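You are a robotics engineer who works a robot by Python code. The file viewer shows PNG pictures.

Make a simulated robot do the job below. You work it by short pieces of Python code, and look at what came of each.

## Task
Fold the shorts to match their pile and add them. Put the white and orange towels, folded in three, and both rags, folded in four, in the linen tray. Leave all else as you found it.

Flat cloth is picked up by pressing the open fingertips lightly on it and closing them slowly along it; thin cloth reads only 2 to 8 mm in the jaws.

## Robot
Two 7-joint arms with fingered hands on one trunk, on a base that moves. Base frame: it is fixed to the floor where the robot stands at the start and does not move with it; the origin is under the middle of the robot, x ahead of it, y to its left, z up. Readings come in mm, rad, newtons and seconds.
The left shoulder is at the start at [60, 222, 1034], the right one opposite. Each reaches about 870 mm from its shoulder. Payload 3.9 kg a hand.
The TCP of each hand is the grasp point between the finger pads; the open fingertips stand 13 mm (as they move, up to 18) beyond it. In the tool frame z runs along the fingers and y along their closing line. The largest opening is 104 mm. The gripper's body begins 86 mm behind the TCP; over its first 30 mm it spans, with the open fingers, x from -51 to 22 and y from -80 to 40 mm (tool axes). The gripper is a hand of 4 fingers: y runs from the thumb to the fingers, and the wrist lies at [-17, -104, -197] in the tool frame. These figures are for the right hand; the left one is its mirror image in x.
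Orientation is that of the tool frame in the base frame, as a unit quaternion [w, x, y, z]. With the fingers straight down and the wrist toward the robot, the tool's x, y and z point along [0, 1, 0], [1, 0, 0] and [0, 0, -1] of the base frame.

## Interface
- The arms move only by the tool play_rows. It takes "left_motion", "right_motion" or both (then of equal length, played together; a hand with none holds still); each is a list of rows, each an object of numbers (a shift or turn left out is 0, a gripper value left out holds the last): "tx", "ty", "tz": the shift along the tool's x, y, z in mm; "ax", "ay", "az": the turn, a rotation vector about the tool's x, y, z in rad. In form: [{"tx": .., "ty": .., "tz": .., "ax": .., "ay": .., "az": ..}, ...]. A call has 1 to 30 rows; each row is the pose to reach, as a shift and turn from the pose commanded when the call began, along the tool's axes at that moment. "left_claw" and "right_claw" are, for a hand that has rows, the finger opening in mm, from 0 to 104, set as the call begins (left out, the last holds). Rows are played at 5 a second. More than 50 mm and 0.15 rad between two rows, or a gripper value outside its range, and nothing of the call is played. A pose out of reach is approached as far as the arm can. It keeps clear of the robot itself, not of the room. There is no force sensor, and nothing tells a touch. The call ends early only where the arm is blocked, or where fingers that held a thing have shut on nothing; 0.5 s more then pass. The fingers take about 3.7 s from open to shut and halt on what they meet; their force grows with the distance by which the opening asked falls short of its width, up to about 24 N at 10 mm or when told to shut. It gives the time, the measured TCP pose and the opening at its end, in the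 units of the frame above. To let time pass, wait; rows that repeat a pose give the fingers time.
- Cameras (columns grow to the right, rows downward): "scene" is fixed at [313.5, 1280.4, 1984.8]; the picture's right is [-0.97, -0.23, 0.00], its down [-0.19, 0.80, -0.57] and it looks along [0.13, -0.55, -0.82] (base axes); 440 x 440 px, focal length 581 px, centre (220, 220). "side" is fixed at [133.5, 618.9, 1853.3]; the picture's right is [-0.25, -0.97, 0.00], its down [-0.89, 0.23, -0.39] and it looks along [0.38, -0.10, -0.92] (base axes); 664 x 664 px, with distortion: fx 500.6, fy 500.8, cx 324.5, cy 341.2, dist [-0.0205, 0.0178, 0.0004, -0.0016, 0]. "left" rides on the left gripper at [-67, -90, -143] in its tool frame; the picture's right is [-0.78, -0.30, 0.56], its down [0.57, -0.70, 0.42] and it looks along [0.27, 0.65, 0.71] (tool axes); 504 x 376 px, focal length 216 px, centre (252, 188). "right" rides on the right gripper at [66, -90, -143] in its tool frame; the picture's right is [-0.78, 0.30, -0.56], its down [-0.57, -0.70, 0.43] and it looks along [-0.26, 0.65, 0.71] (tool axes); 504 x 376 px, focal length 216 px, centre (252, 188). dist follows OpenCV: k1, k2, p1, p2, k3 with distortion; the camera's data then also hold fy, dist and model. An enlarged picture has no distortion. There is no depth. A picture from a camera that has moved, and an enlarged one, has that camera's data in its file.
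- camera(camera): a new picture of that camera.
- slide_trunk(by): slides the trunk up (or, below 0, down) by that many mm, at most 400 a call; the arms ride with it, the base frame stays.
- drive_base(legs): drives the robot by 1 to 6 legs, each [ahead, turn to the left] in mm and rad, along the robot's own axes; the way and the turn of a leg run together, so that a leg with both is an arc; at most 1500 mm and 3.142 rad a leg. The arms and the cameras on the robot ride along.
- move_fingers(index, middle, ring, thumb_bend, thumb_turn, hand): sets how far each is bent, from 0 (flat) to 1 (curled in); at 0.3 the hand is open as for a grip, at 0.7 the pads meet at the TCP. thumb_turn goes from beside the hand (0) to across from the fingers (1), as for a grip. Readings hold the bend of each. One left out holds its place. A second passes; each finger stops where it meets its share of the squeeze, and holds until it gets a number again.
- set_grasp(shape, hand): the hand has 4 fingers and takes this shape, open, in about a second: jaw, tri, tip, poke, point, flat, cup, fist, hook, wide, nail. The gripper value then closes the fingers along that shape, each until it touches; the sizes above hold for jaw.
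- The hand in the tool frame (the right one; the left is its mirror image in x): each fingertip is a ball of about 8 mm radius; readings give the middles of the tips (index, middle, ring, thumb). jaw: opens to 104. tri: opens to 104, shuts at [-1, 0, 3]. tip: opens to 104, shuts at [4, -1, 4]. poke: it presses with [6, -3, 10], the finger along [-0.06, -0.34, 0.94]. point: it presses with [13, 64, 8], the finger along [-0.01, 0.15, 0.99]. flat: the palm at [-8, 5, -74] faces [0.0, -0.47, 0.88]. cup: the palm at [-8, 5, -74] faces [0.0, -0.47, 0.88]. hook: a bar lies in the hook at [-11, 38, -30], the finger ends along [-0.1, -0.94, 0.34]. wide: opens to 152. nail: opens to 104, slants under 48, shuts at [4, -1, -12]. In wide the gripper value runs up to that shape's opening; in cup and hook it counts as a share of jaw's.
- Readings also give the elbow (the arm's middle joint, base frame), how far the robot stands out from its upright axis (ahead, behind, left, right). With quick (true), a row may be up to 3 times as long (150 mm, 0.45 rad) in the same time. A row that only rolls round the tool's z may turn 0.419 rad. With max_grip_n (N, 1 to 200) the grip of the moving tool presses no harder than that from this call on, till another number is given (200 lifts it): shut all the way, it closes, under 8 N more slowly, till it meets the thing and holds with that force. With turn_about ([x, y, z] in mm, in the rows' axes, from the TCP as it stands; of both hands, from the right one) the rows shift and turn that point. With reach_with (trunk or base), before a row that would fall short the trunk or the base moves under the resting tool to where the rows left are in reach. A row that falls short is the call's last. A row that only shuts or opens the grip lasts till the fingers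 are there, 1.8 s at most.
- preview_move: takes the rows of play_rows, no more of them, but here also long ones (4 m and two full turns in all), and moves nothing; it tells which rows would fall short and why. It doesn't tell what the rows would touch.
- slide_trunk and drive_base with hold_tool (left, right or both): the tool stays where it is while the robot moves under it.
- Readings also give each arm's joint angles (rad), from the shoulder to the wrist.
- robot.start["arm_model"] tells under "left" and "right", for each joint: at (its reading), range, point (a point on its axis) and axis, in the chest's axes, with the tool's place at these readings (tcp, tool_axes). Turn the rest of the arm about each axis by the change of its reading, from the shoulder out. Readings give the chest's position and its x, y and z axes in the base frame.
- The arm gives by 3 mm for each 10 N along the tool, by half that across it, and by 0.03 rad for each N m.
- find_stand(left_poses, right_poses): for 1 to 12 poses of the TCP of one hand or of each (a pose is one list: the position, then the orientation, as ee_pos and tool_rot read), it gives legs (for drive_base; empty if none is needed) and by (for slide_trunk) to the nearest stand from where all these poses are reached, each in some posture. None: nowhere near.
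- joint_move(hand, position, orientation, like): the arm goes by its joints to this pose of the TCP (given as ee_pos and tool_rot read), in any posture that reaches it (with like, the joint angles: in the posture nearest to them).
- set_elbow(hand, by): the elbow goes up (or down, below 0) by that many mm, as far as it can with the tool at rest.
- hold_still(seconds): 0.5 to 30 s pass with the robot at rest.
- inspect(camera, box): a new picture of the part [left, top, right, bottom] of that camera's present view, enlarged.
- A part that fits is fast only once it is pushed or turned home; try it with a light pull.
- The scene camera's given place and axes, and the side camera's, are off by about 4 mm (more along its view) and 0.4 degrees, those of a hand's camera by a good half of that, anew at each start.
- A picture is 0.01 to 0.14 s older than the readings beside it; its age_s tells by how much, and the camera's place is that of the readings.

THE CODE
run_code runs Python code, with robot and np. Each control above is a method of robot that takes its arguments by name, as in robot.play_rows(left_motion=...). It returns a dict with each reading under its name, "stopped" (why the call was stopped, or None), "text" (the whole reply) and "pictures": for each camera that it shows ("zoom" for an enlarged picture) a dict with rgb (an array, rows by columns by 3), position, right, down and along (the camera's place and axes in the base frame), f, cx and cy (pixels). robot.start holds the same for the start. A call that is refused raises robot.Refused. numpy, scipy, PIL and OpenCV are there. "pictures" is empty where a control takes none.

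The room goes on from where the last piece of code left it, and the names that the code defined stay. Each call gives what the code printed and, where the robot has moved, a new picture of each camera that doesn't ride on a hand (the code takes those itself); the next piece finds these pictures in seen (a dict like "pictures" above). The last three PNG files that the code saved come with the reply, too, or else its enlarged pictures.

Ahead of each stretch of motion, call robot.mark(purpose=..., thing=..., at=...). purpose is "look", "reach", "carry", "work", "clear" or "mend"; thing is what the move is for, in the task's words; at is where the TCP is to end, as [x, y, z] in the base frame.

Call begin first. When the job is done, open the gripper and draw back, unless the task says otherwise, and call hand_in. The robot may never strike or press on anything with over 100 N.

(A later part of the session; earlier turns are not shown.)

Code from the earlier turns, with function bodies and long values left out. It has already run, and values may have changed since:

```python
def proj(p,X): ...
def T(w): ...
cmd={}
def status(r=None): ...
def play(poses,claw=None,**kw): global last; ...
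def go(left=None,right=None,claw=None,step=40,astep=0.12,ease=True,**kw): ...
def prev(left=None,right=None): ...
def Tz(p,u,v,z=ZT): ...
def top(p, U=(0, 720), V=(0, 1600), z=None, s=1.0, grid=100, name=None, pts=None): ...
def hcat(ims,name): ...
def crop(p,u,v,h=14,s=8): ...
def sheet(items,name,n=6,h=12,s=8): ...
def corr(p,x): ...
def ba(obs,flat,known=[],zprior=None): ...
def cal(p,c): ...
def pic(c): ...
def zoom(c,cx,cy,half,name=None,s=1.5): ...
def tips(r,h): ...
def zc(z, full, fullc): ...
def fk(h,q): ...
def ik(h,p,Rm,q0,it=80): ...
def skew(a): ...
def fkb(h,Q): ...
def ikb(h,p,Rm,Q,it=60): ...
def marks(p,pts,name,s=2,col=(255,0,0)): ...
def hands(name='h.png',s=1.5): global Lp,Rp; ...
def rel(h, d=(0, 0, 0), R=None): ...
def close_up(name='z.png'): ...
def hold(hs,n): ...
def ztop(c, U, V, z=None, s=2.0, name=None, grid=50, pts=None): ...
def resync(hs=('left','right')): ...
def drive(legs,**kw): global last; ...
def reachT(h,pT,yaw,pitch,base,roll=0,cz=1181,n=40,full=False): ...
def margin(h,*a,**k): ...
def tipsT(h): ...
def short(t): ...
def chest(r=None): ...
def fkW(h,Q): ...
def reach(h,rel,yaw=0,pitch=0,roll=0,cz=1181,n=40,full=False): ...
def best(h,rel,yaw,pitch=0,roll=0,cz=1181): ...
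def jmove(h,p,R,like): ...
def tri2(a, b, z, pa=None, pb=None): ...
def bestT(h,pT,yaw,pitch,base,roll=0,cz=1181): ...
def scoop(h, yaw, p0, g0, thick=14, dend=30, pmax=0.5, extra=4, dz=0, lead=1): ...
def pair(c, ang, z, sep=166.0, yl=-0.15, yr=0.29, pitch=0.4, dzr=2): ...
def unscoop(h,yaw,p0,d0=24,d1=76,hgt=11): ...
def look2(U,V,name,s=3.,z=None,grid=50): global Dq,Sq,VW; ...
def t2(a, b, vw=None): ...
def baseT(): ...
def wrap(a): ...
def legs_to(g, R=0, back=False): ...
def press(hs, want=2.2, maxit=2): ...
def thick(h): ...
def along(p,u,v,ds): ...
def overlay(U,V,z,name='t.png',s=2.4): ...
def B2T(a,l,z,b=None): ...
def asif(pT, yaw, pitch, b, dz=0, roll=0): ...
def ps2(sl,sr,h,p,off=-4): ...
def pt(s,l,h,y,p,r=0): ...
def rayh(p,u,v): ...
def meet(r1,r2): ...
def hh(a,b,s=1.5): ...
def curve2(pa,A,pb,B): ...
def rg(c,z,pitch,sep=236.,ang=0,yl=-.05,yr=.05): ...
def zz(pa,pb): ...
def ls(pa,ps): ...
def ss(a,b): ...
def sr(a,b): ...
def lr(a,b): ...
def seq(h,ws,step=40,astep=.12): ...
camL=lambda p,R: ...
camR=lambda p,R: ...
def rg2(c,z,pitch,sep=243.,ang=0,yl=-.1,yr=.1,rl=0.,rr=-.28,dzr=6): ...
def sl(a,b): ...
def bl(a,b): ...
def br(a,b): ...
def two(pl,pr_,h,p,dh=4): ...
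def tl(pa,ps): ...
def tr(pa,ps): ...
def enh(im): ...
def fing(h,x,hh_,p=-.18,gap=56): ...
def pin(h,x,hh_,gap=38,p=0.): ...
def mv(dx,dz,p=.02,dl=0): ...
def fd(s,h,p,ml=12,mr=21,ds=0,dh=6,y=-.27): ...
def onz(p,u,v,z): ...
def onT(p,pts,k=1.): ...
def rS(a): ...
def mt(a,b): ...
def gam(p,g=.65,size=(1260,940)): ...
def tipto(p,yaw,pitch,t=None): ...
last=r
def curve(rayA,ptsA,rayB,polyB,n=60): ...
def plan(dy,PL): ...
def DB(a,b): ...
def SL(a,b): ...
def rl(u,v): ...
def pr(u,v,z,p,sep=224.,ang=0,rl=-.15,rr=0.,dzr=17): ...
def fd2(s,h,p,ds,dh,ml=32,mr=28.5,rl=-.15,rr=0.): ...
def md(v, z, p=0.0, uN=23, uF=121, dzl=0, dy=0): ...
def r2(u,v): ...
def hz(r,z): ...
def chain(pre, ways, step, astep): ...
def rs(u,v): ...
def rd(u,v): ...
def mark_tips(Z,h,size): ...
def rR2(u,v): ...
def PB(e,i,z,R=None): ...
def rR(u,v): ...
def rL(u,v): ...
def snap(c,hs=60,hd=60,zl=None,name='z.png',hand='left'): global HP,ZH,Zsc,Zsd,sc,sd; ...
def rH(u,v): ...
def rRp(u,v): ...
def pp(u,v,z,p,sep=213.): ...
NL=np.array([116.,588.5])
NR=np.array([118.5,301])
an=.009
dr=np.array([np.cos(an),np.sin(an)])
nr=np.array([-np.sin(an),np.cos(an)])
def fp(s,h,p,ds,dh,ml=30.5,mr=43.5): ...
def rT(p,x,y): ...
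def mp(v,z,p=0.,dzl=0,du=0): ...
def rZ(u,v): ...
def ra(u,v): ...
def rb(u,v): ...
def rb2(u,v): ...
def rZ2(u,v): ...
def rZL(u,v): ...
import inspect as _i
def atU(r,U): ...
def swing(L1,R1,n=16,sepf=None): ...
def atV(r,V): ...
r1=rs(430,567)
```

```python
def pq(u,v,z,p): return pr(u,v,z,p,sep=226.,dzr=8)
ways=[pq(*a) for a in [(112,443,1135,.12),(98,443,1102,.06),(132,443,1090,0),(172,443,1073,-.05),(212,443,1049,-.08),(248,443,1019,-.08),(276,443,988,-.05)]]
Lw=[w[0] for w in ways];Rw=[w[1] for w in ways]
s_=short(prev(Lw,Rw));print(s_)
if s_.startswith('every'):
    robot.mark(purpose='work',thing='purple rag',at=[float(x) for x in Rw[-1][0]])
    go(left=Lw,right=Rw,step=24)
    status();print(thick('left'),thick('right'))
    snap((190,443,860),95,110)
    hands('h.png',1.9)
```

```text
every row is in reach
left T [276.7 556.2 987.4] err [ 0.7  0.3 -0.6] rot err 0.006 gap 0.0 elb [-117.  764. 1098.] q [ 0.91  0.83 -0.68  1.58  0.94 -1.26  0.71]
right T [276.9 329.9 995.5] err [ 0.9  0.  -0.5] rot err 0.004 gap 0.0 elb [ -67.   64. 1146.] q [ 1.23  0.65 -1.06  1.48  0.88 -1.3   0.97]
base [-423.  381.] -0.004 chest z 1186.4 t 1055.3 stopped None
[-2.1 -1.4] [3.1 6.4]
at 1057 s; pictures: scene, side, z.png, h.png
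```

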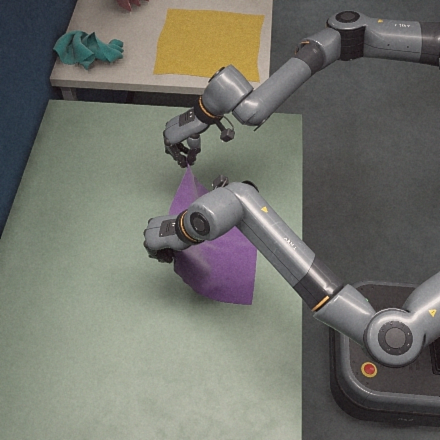

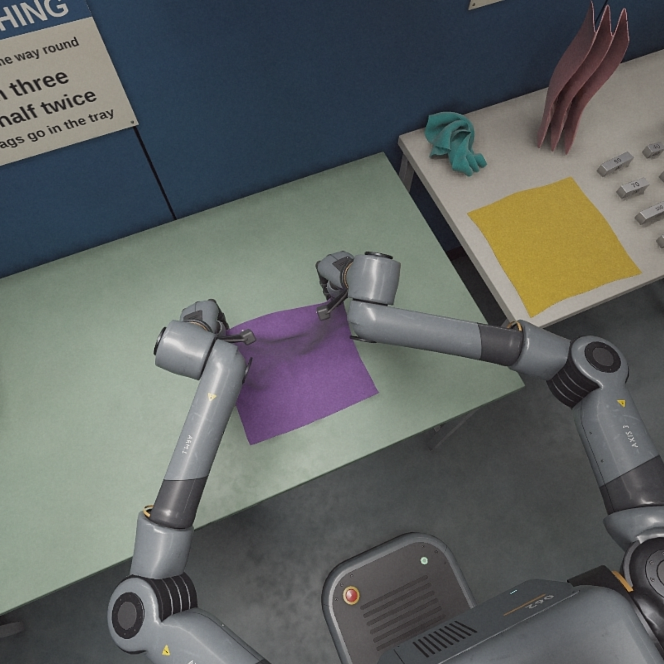

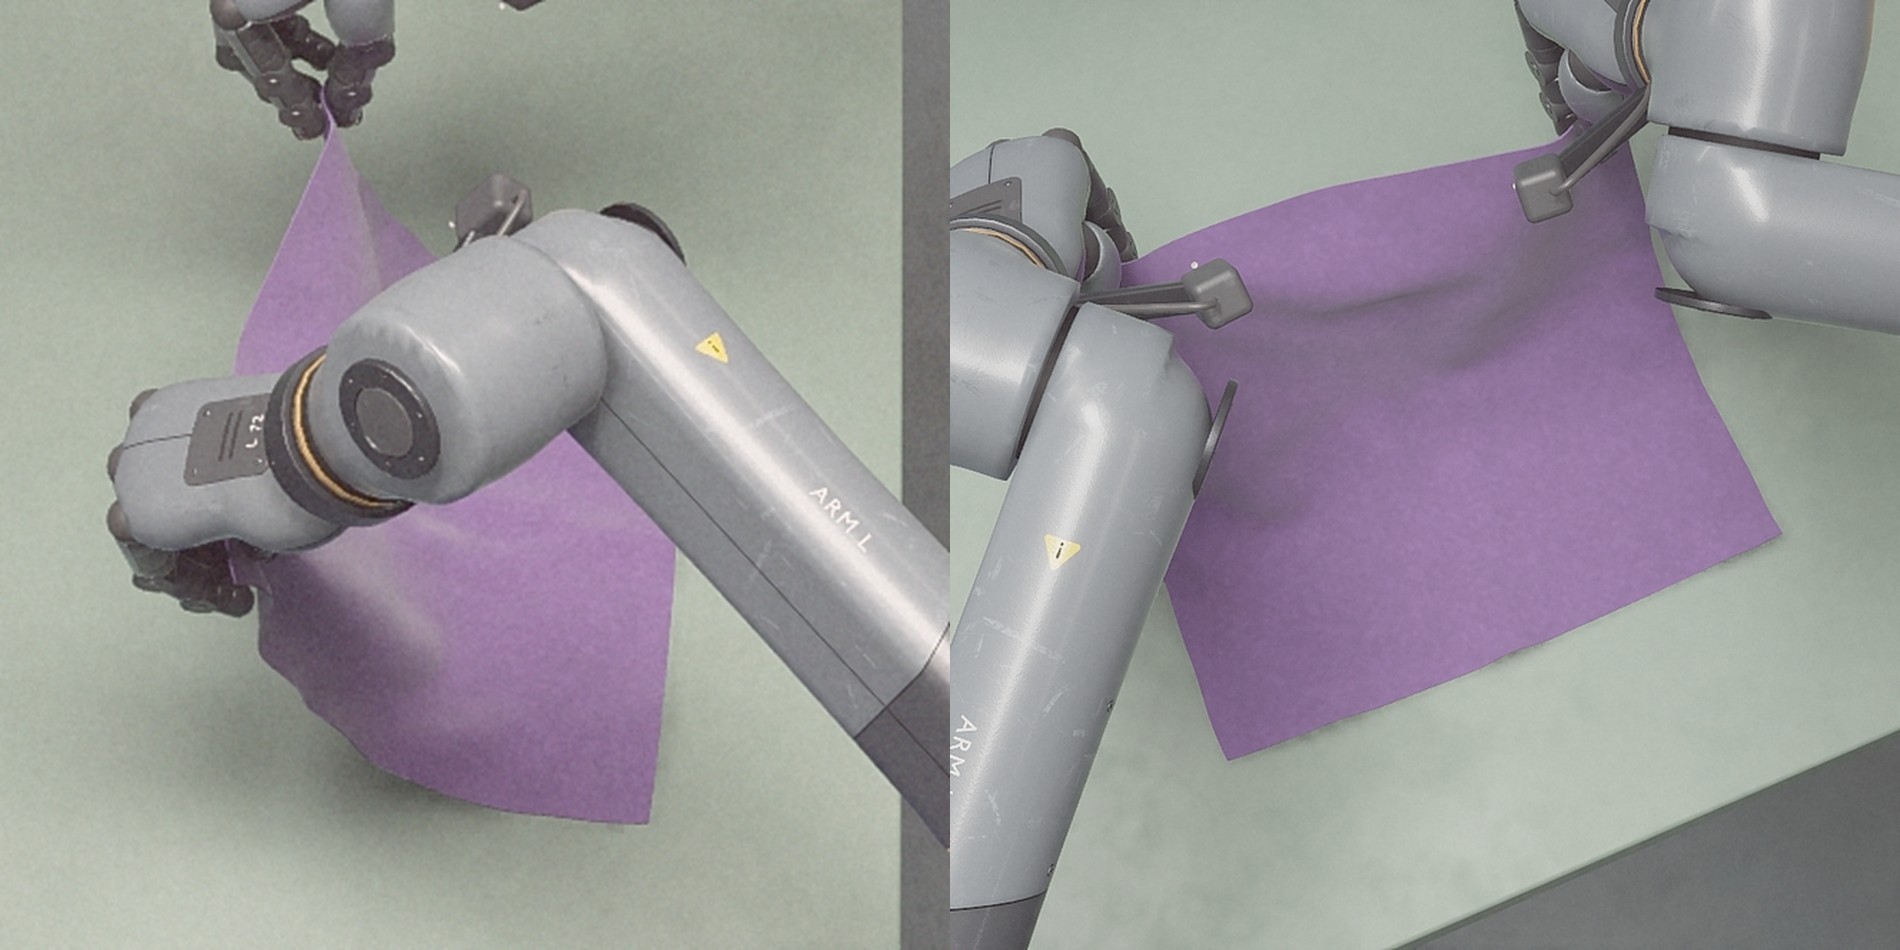

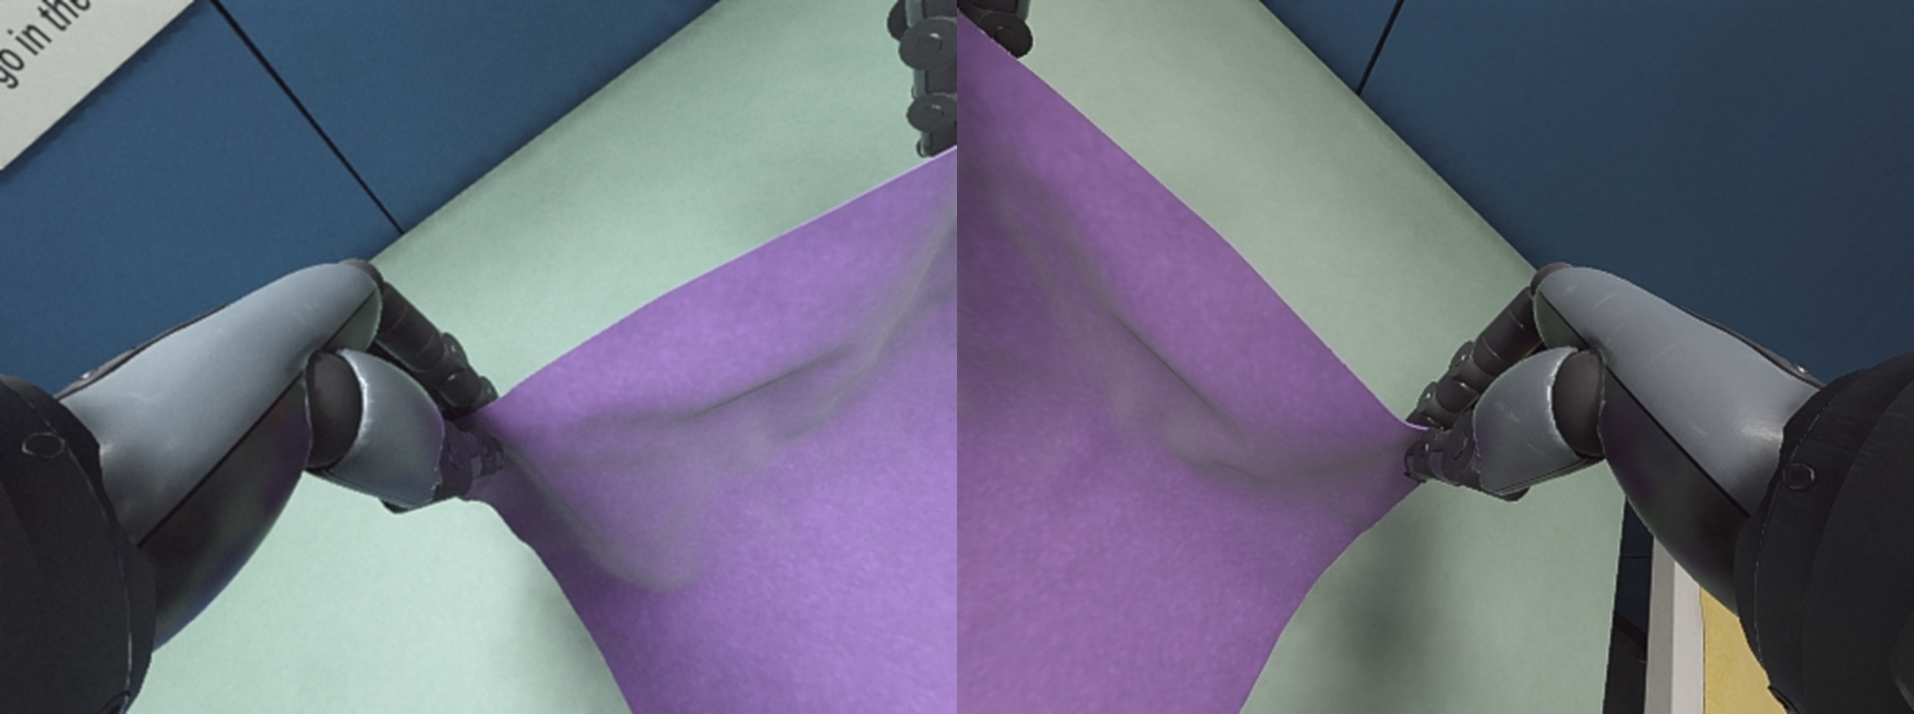

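```python
print('NL',hz(rd(1228,760),824),hz(rs(650,823),824),mt(rd(1228,760),rs(650,823)))
print('NR',hz(rd(1782,533),824))
print('mid',hz(rd(1400,703),824),hz(rd(1520,650),824),hz(rd(1650,592),824))
print('old',NL,NR,an,dr,nr)
snap((276,580,975),20,26,None,'z.png')
snap((276,315,990),20,26,None,'z3.png')
```

```text
NL [108. 584. 824.] [107. 585. 824.] (array([108., 584., 823.]), np.float64(0.5))
NR [106. 292. 824.]
mid [101. 498. 824.] [102. 435. 824.] [104. 365. 824.]
old [116.  588.5] [118.5 301. ] 0.009 [0.9999595  0.00899988] [-0.00899988  0.9999595 ]
at 1057 s; pictures: z.png, z3.png
```

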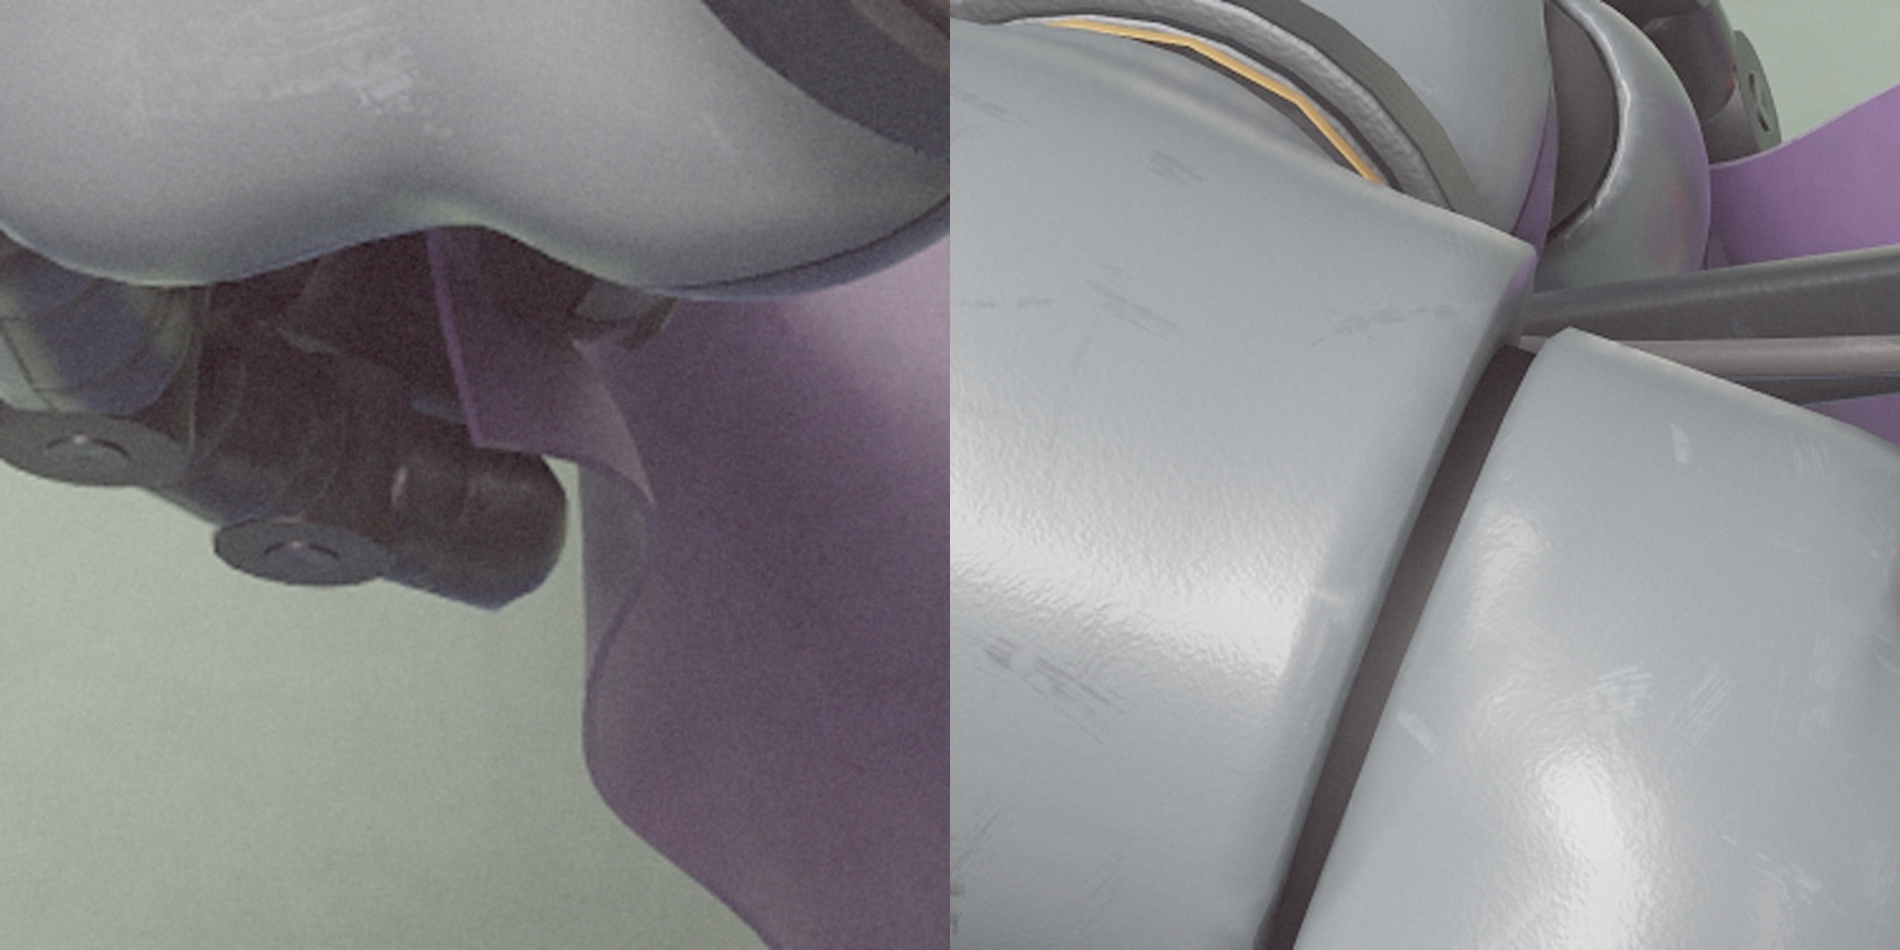

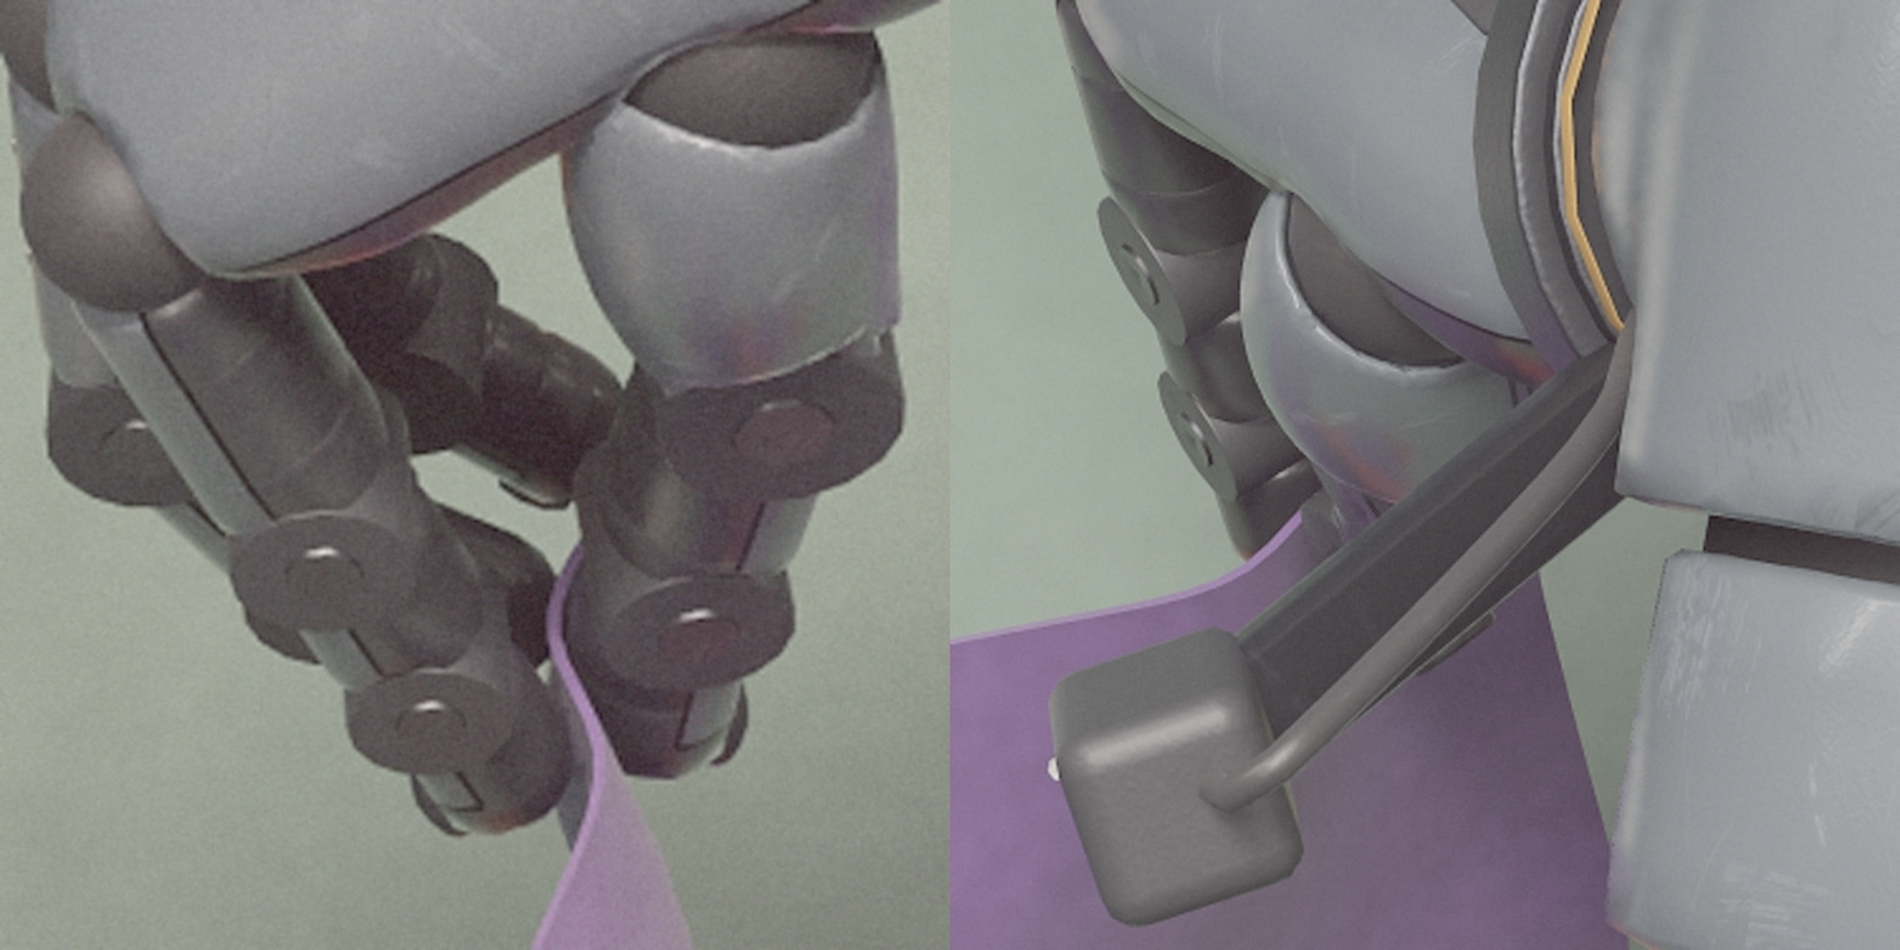

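```python
print('R side edge',[atU(rd(1543,600),U) for U in (262,268,274)],[atU(rd(1610,830),U) for U in (235,245,255)])
print('R top edge',mt(rs(590,750),rd(1200,595)),mt(rs(555,620),rd(1300,515)))
print('R idx nail',mt(rs(430,720),rd(1197,440)),mt(rs(320,570),rd(1140,275)),tipsT('right'))
snap((276,580,975),20,26,None,'z.png')
print('A',[hz(rs(478,445),z) for z in (985,992,999,1006)],[hz(rs(652,503),z) for z in (965,975,985)],tipsT('left'))
HP=pic('left');c3=proj(HP,[cmd['left'][0]])[0];ZH=zoom('left',c3[0],c3[1],40);a=gam(ZH,.6,(950,709))
HP=pic('right');c3=proj(HP,[cmd['right'][0]])[0];ZH=zoom('right',c3[0],c3[1],40);b=gam(ZH,.6,(950,709))
hcat([a,b],'z2.png')
```

```text
R side edge [array([262., 312., 981.]), array([268., 309., 968.]), array([274., 306., 955.])] [array([235., 316., 979.]), array([245., 311., 955.]), array([255., 305., 932.])]
R top edge (array([ 266.,  350., 1007.]), np.float64(3.4)) (array([ 271.,  337., 1009.]), np.float64(4.5))
R idx nail (array([ 283.,  344., 1003.]), np.float64(0.0)) (array([ 292.,  347., 1027.]), np.float64(0.1)) [[281. 338. 990.]
 [284. 319. 989.]
 [279. 301. 996.]
 [266. 329. 992.]]
A [array([281., 572., 985.]), array([280., 576., 992.]), array([279., 580., 999.]), array([ 278.,  585., 1006.])] [array([269., 565., 965.]), array([267., 571., 975.]), array([266., 577., 985.])] [[281. 548. 984.]
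 [283. 566. 981.]
 [279. 585. 983.]
 [274. 558. 985.]]
at 1057 s; pictures: z.png, z2.png
```

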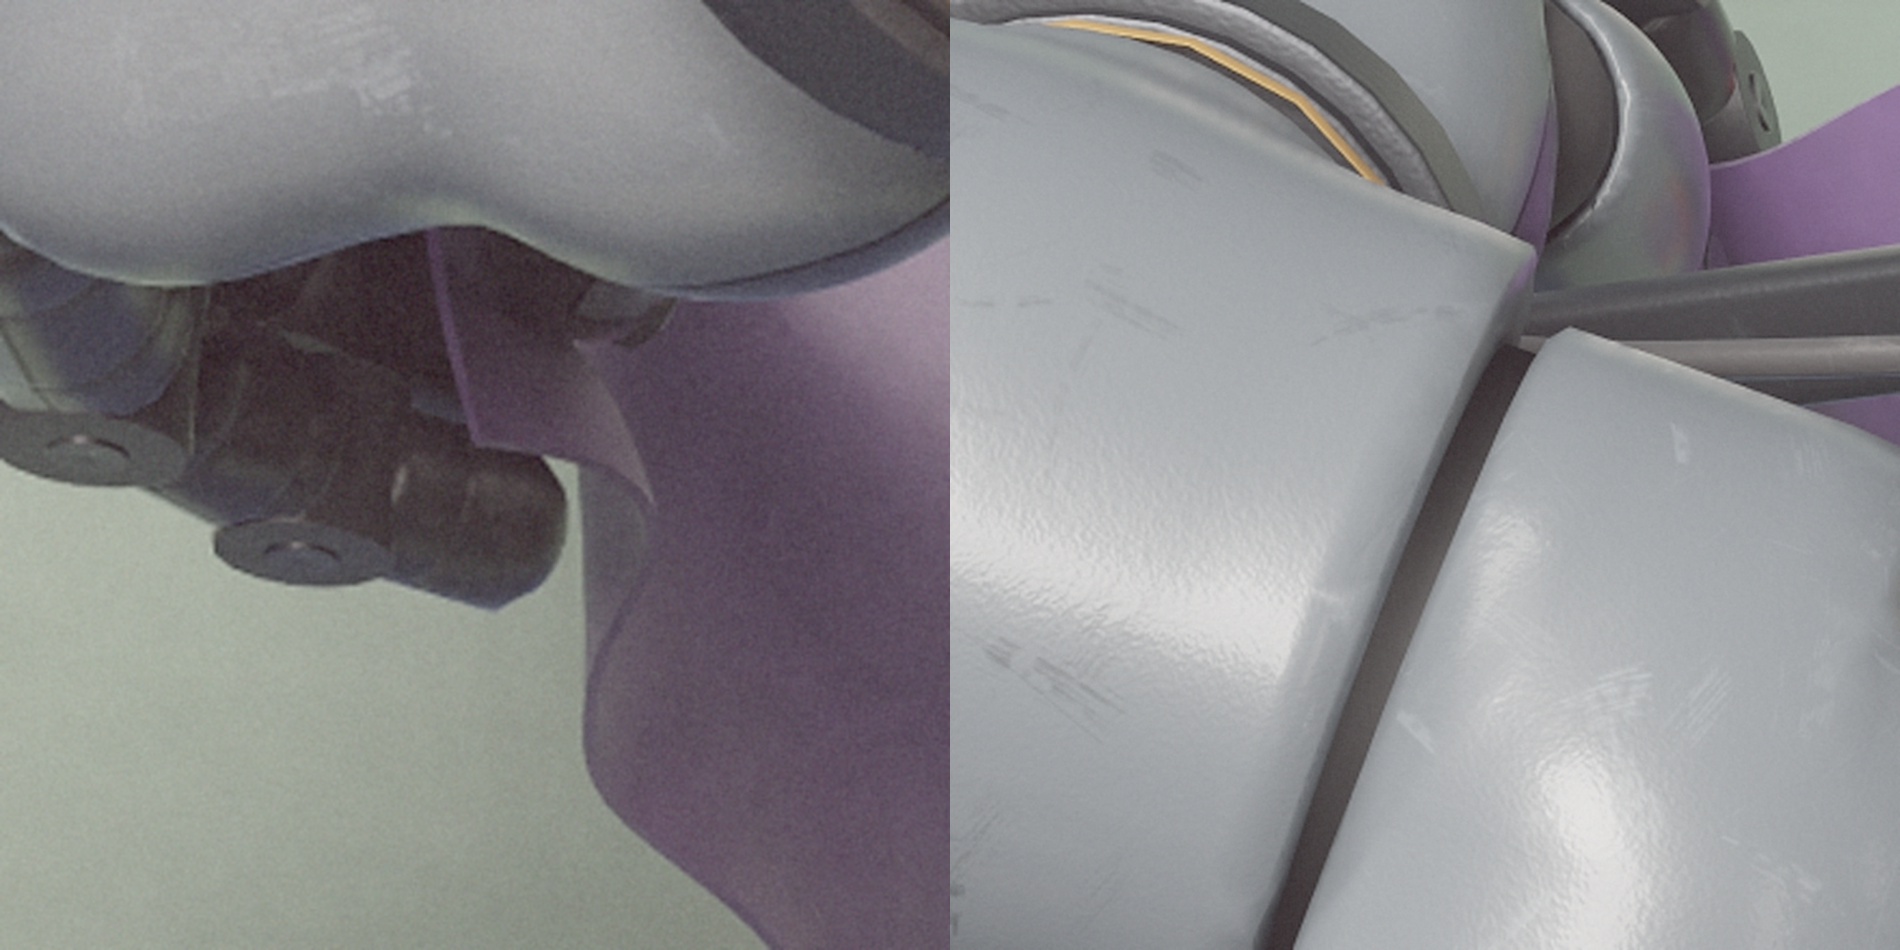

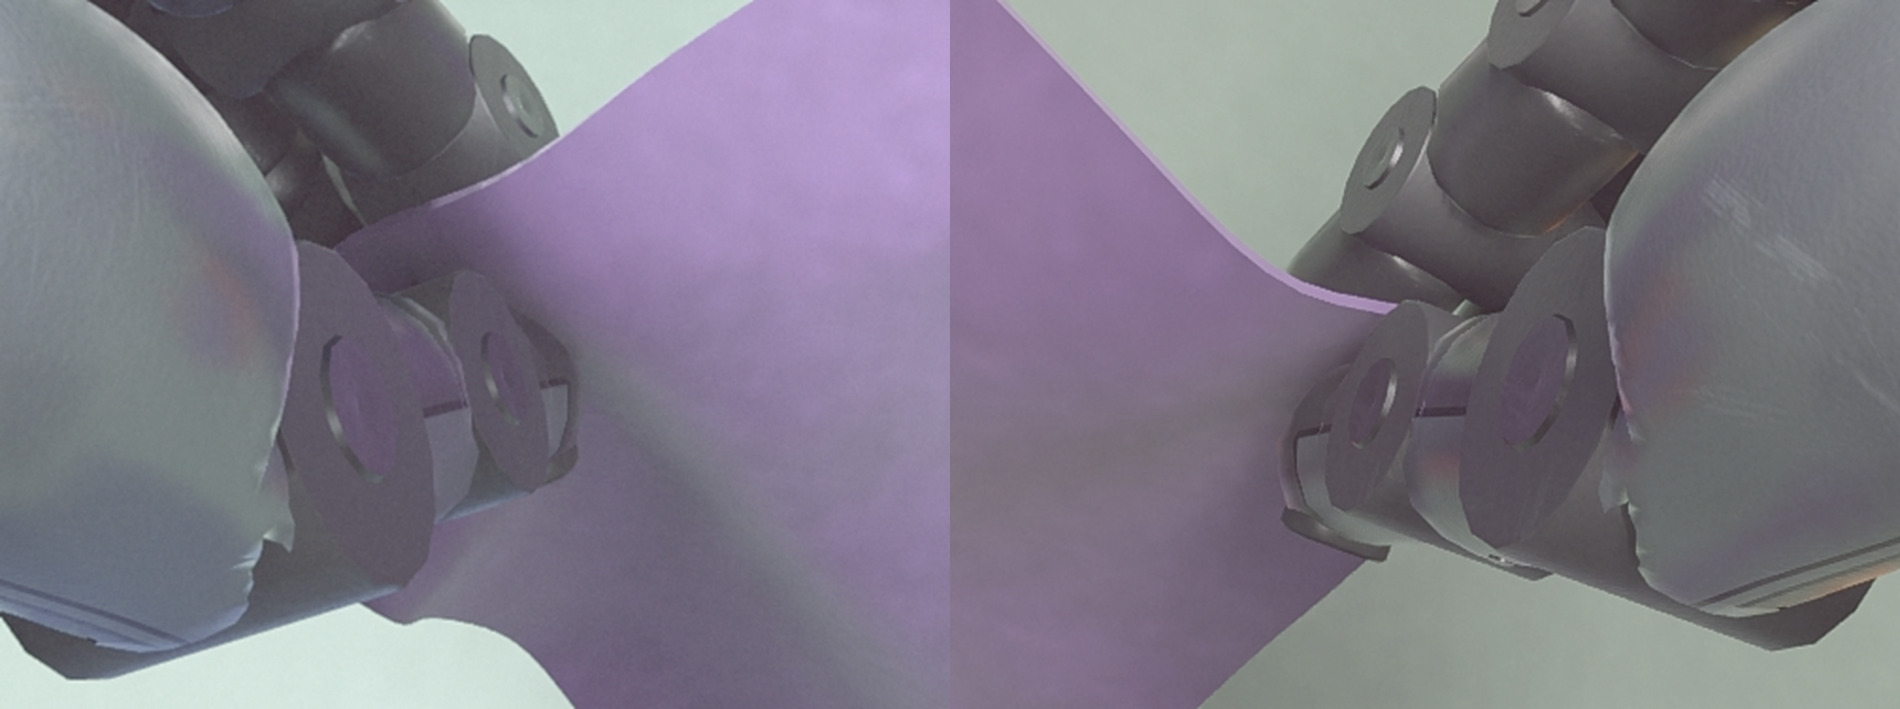

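```python
NL=np.array([106.,584.5]);NR=np.array([105.,292.]);an=-0.004
dr=np.array([np.cos(an),np.sin(an)]);nr=np.array([-np.sin(an),np.cos(an)])
def fq(s,h,p,ds=0,dh=8,ml=30.,mr=25.): return fd2(s,h,p,ds,dh,ml=ml,mr=mr)
ways=[fq(174,143,-.02,ml=29,mr=33),fq(172,120,.05,ml=29.5,mr=28),fq(147,103,.15),fq(112,82,.25),fq(67,54,.35),fq(44,42,.4)]
Lw=[w[0] for w in ways];Rw=[w[1] for w in ways]
s_=short(prev(Lw,Rw));print(s_)
if s_.startswith('every'):
    robot.mark(purpose='work',thing='purple rag',at=[float(x) for x in Rw[-1][0]])
    go(left=Lw,right=Rw,step=20)
    status();print(thick('left'),thick('right'))
    snap((170,443,840),85,95)
    hands('h.png',1.9)
```

```text
every row is in reach
left T [150.3 554.3 864.7] err [0.4 0.  0.4] rot err 0.004 gap 0.0 elb [-301.  812.  990.] q [ 0.09  0.87 -0.62  2.06 -0.04 -0.73  1.1 ]
right T [149.4 316.3 872.1] err [ 0.4 -0.4 -0.2] rot err 0.005 gap 0.0 elb [-170.  -24. 1042.] q [ 0.69  0.86 -1.26  2.   -0.17 -1.16  1.55]
base [-423.  381.] -0.004 chest z 1185.8 t 1060.2 stopped None
[-1.4 -0.5] [1.9 5.6]
at 1064 s; pictures: scene, side, z.png, h.png
```

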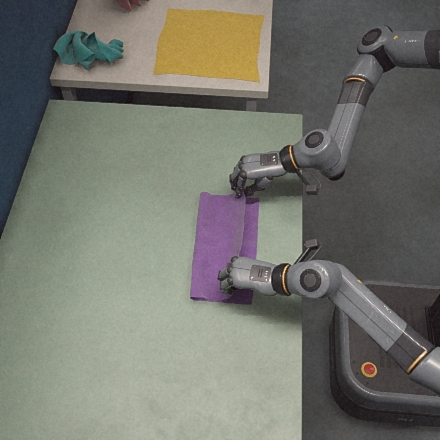

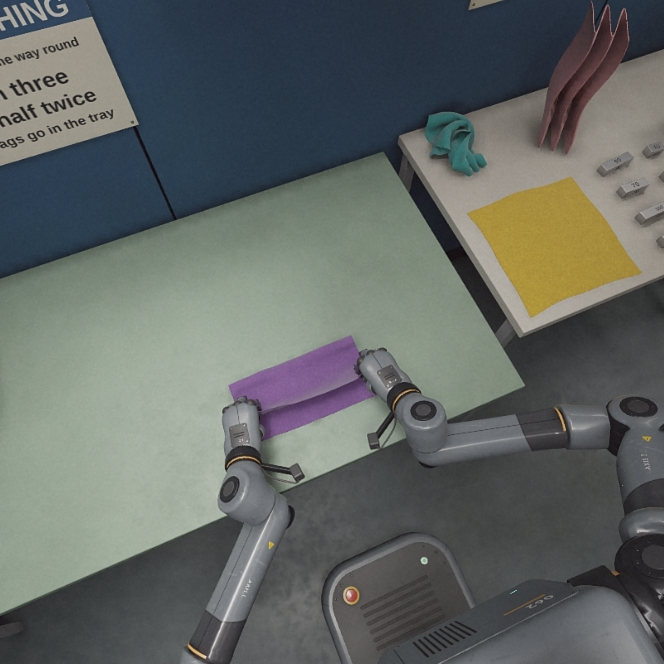

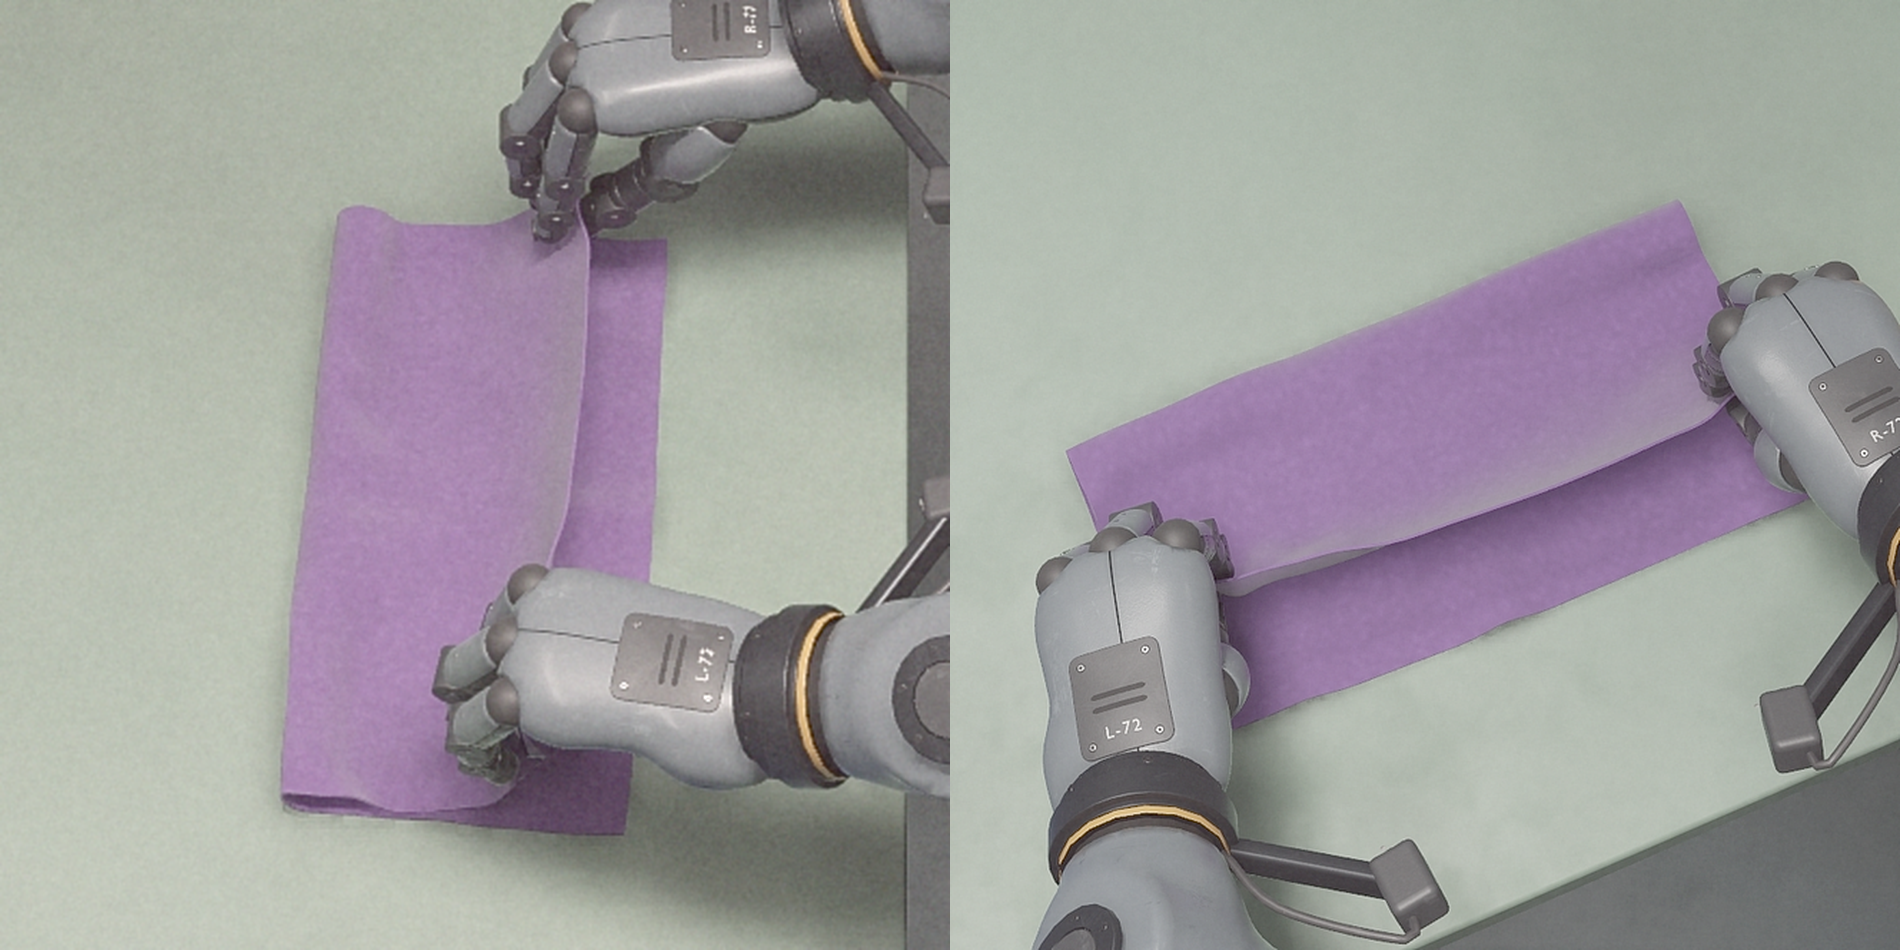

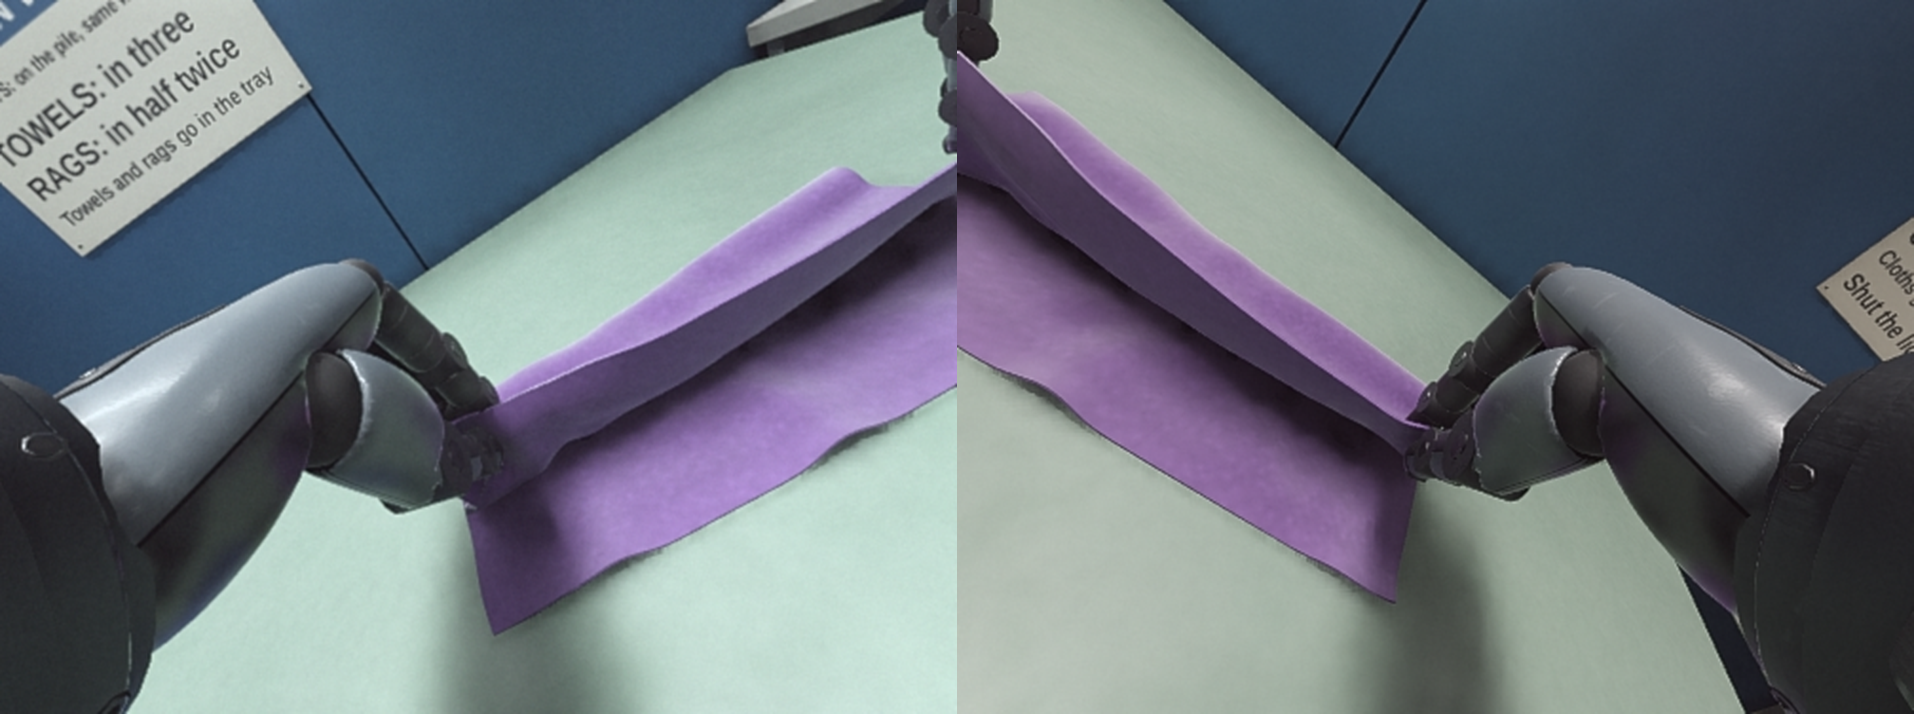

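```python
print('tube L',mt(rs(283,797),rd(1068,450)),'tube R',mt(rs(342,210),rd(1678,202)))
print([hz(rd(*uv),833) for uv in [(1068,450),(1220,385),(1400,315),(1560,250),(1678,202)]])
print('near',hz(rs(625,835),824),hz(rs(667,240),824),hz(rd(1500,628),824))
print('left side: top',hz(rs(400,812),827),hz(rs(460,808),830),'bottom',hz(rs(460,824),823))
print('right side',hz(rs(430,224),827),hz(rs(480,224),830),hz(rs(600,238),823))
print('top edge',mt(rs(585,330),rd(1640,455)),mt(rs(575,480),rd(1440,530)))
snap((200,585,835),28,26,None,'z3.png')
snap((170,300,835),28,36,None,'z.png')
```

```text
tube L (array([244., 583., 834.]), np.float64(1.4)) tube R (array([248., 295., 836.]), np.float64(0.7))
[array([245., 583., 833.]), array([247., 513., 833.]), array([247., 429., 833.]), array([248., 352., 833.]), array([249., 294., 833.])]
near [108. 585. 824.] [104. 291. 824.] [103. 442. 824.]
left side: top [197. 583. 827.] [173. 581. 830.] bottom [173. 584. 823.]
right side [209. 293. 827.] [187. 293. 830.] [133. 291. 823.]
top edge (array([139., 363., 854.]), np.float64(4.4)) (array([137., 453., 875.]), np.float64(0.9))
at 1070 s; pictures: z3.png, z.png
```

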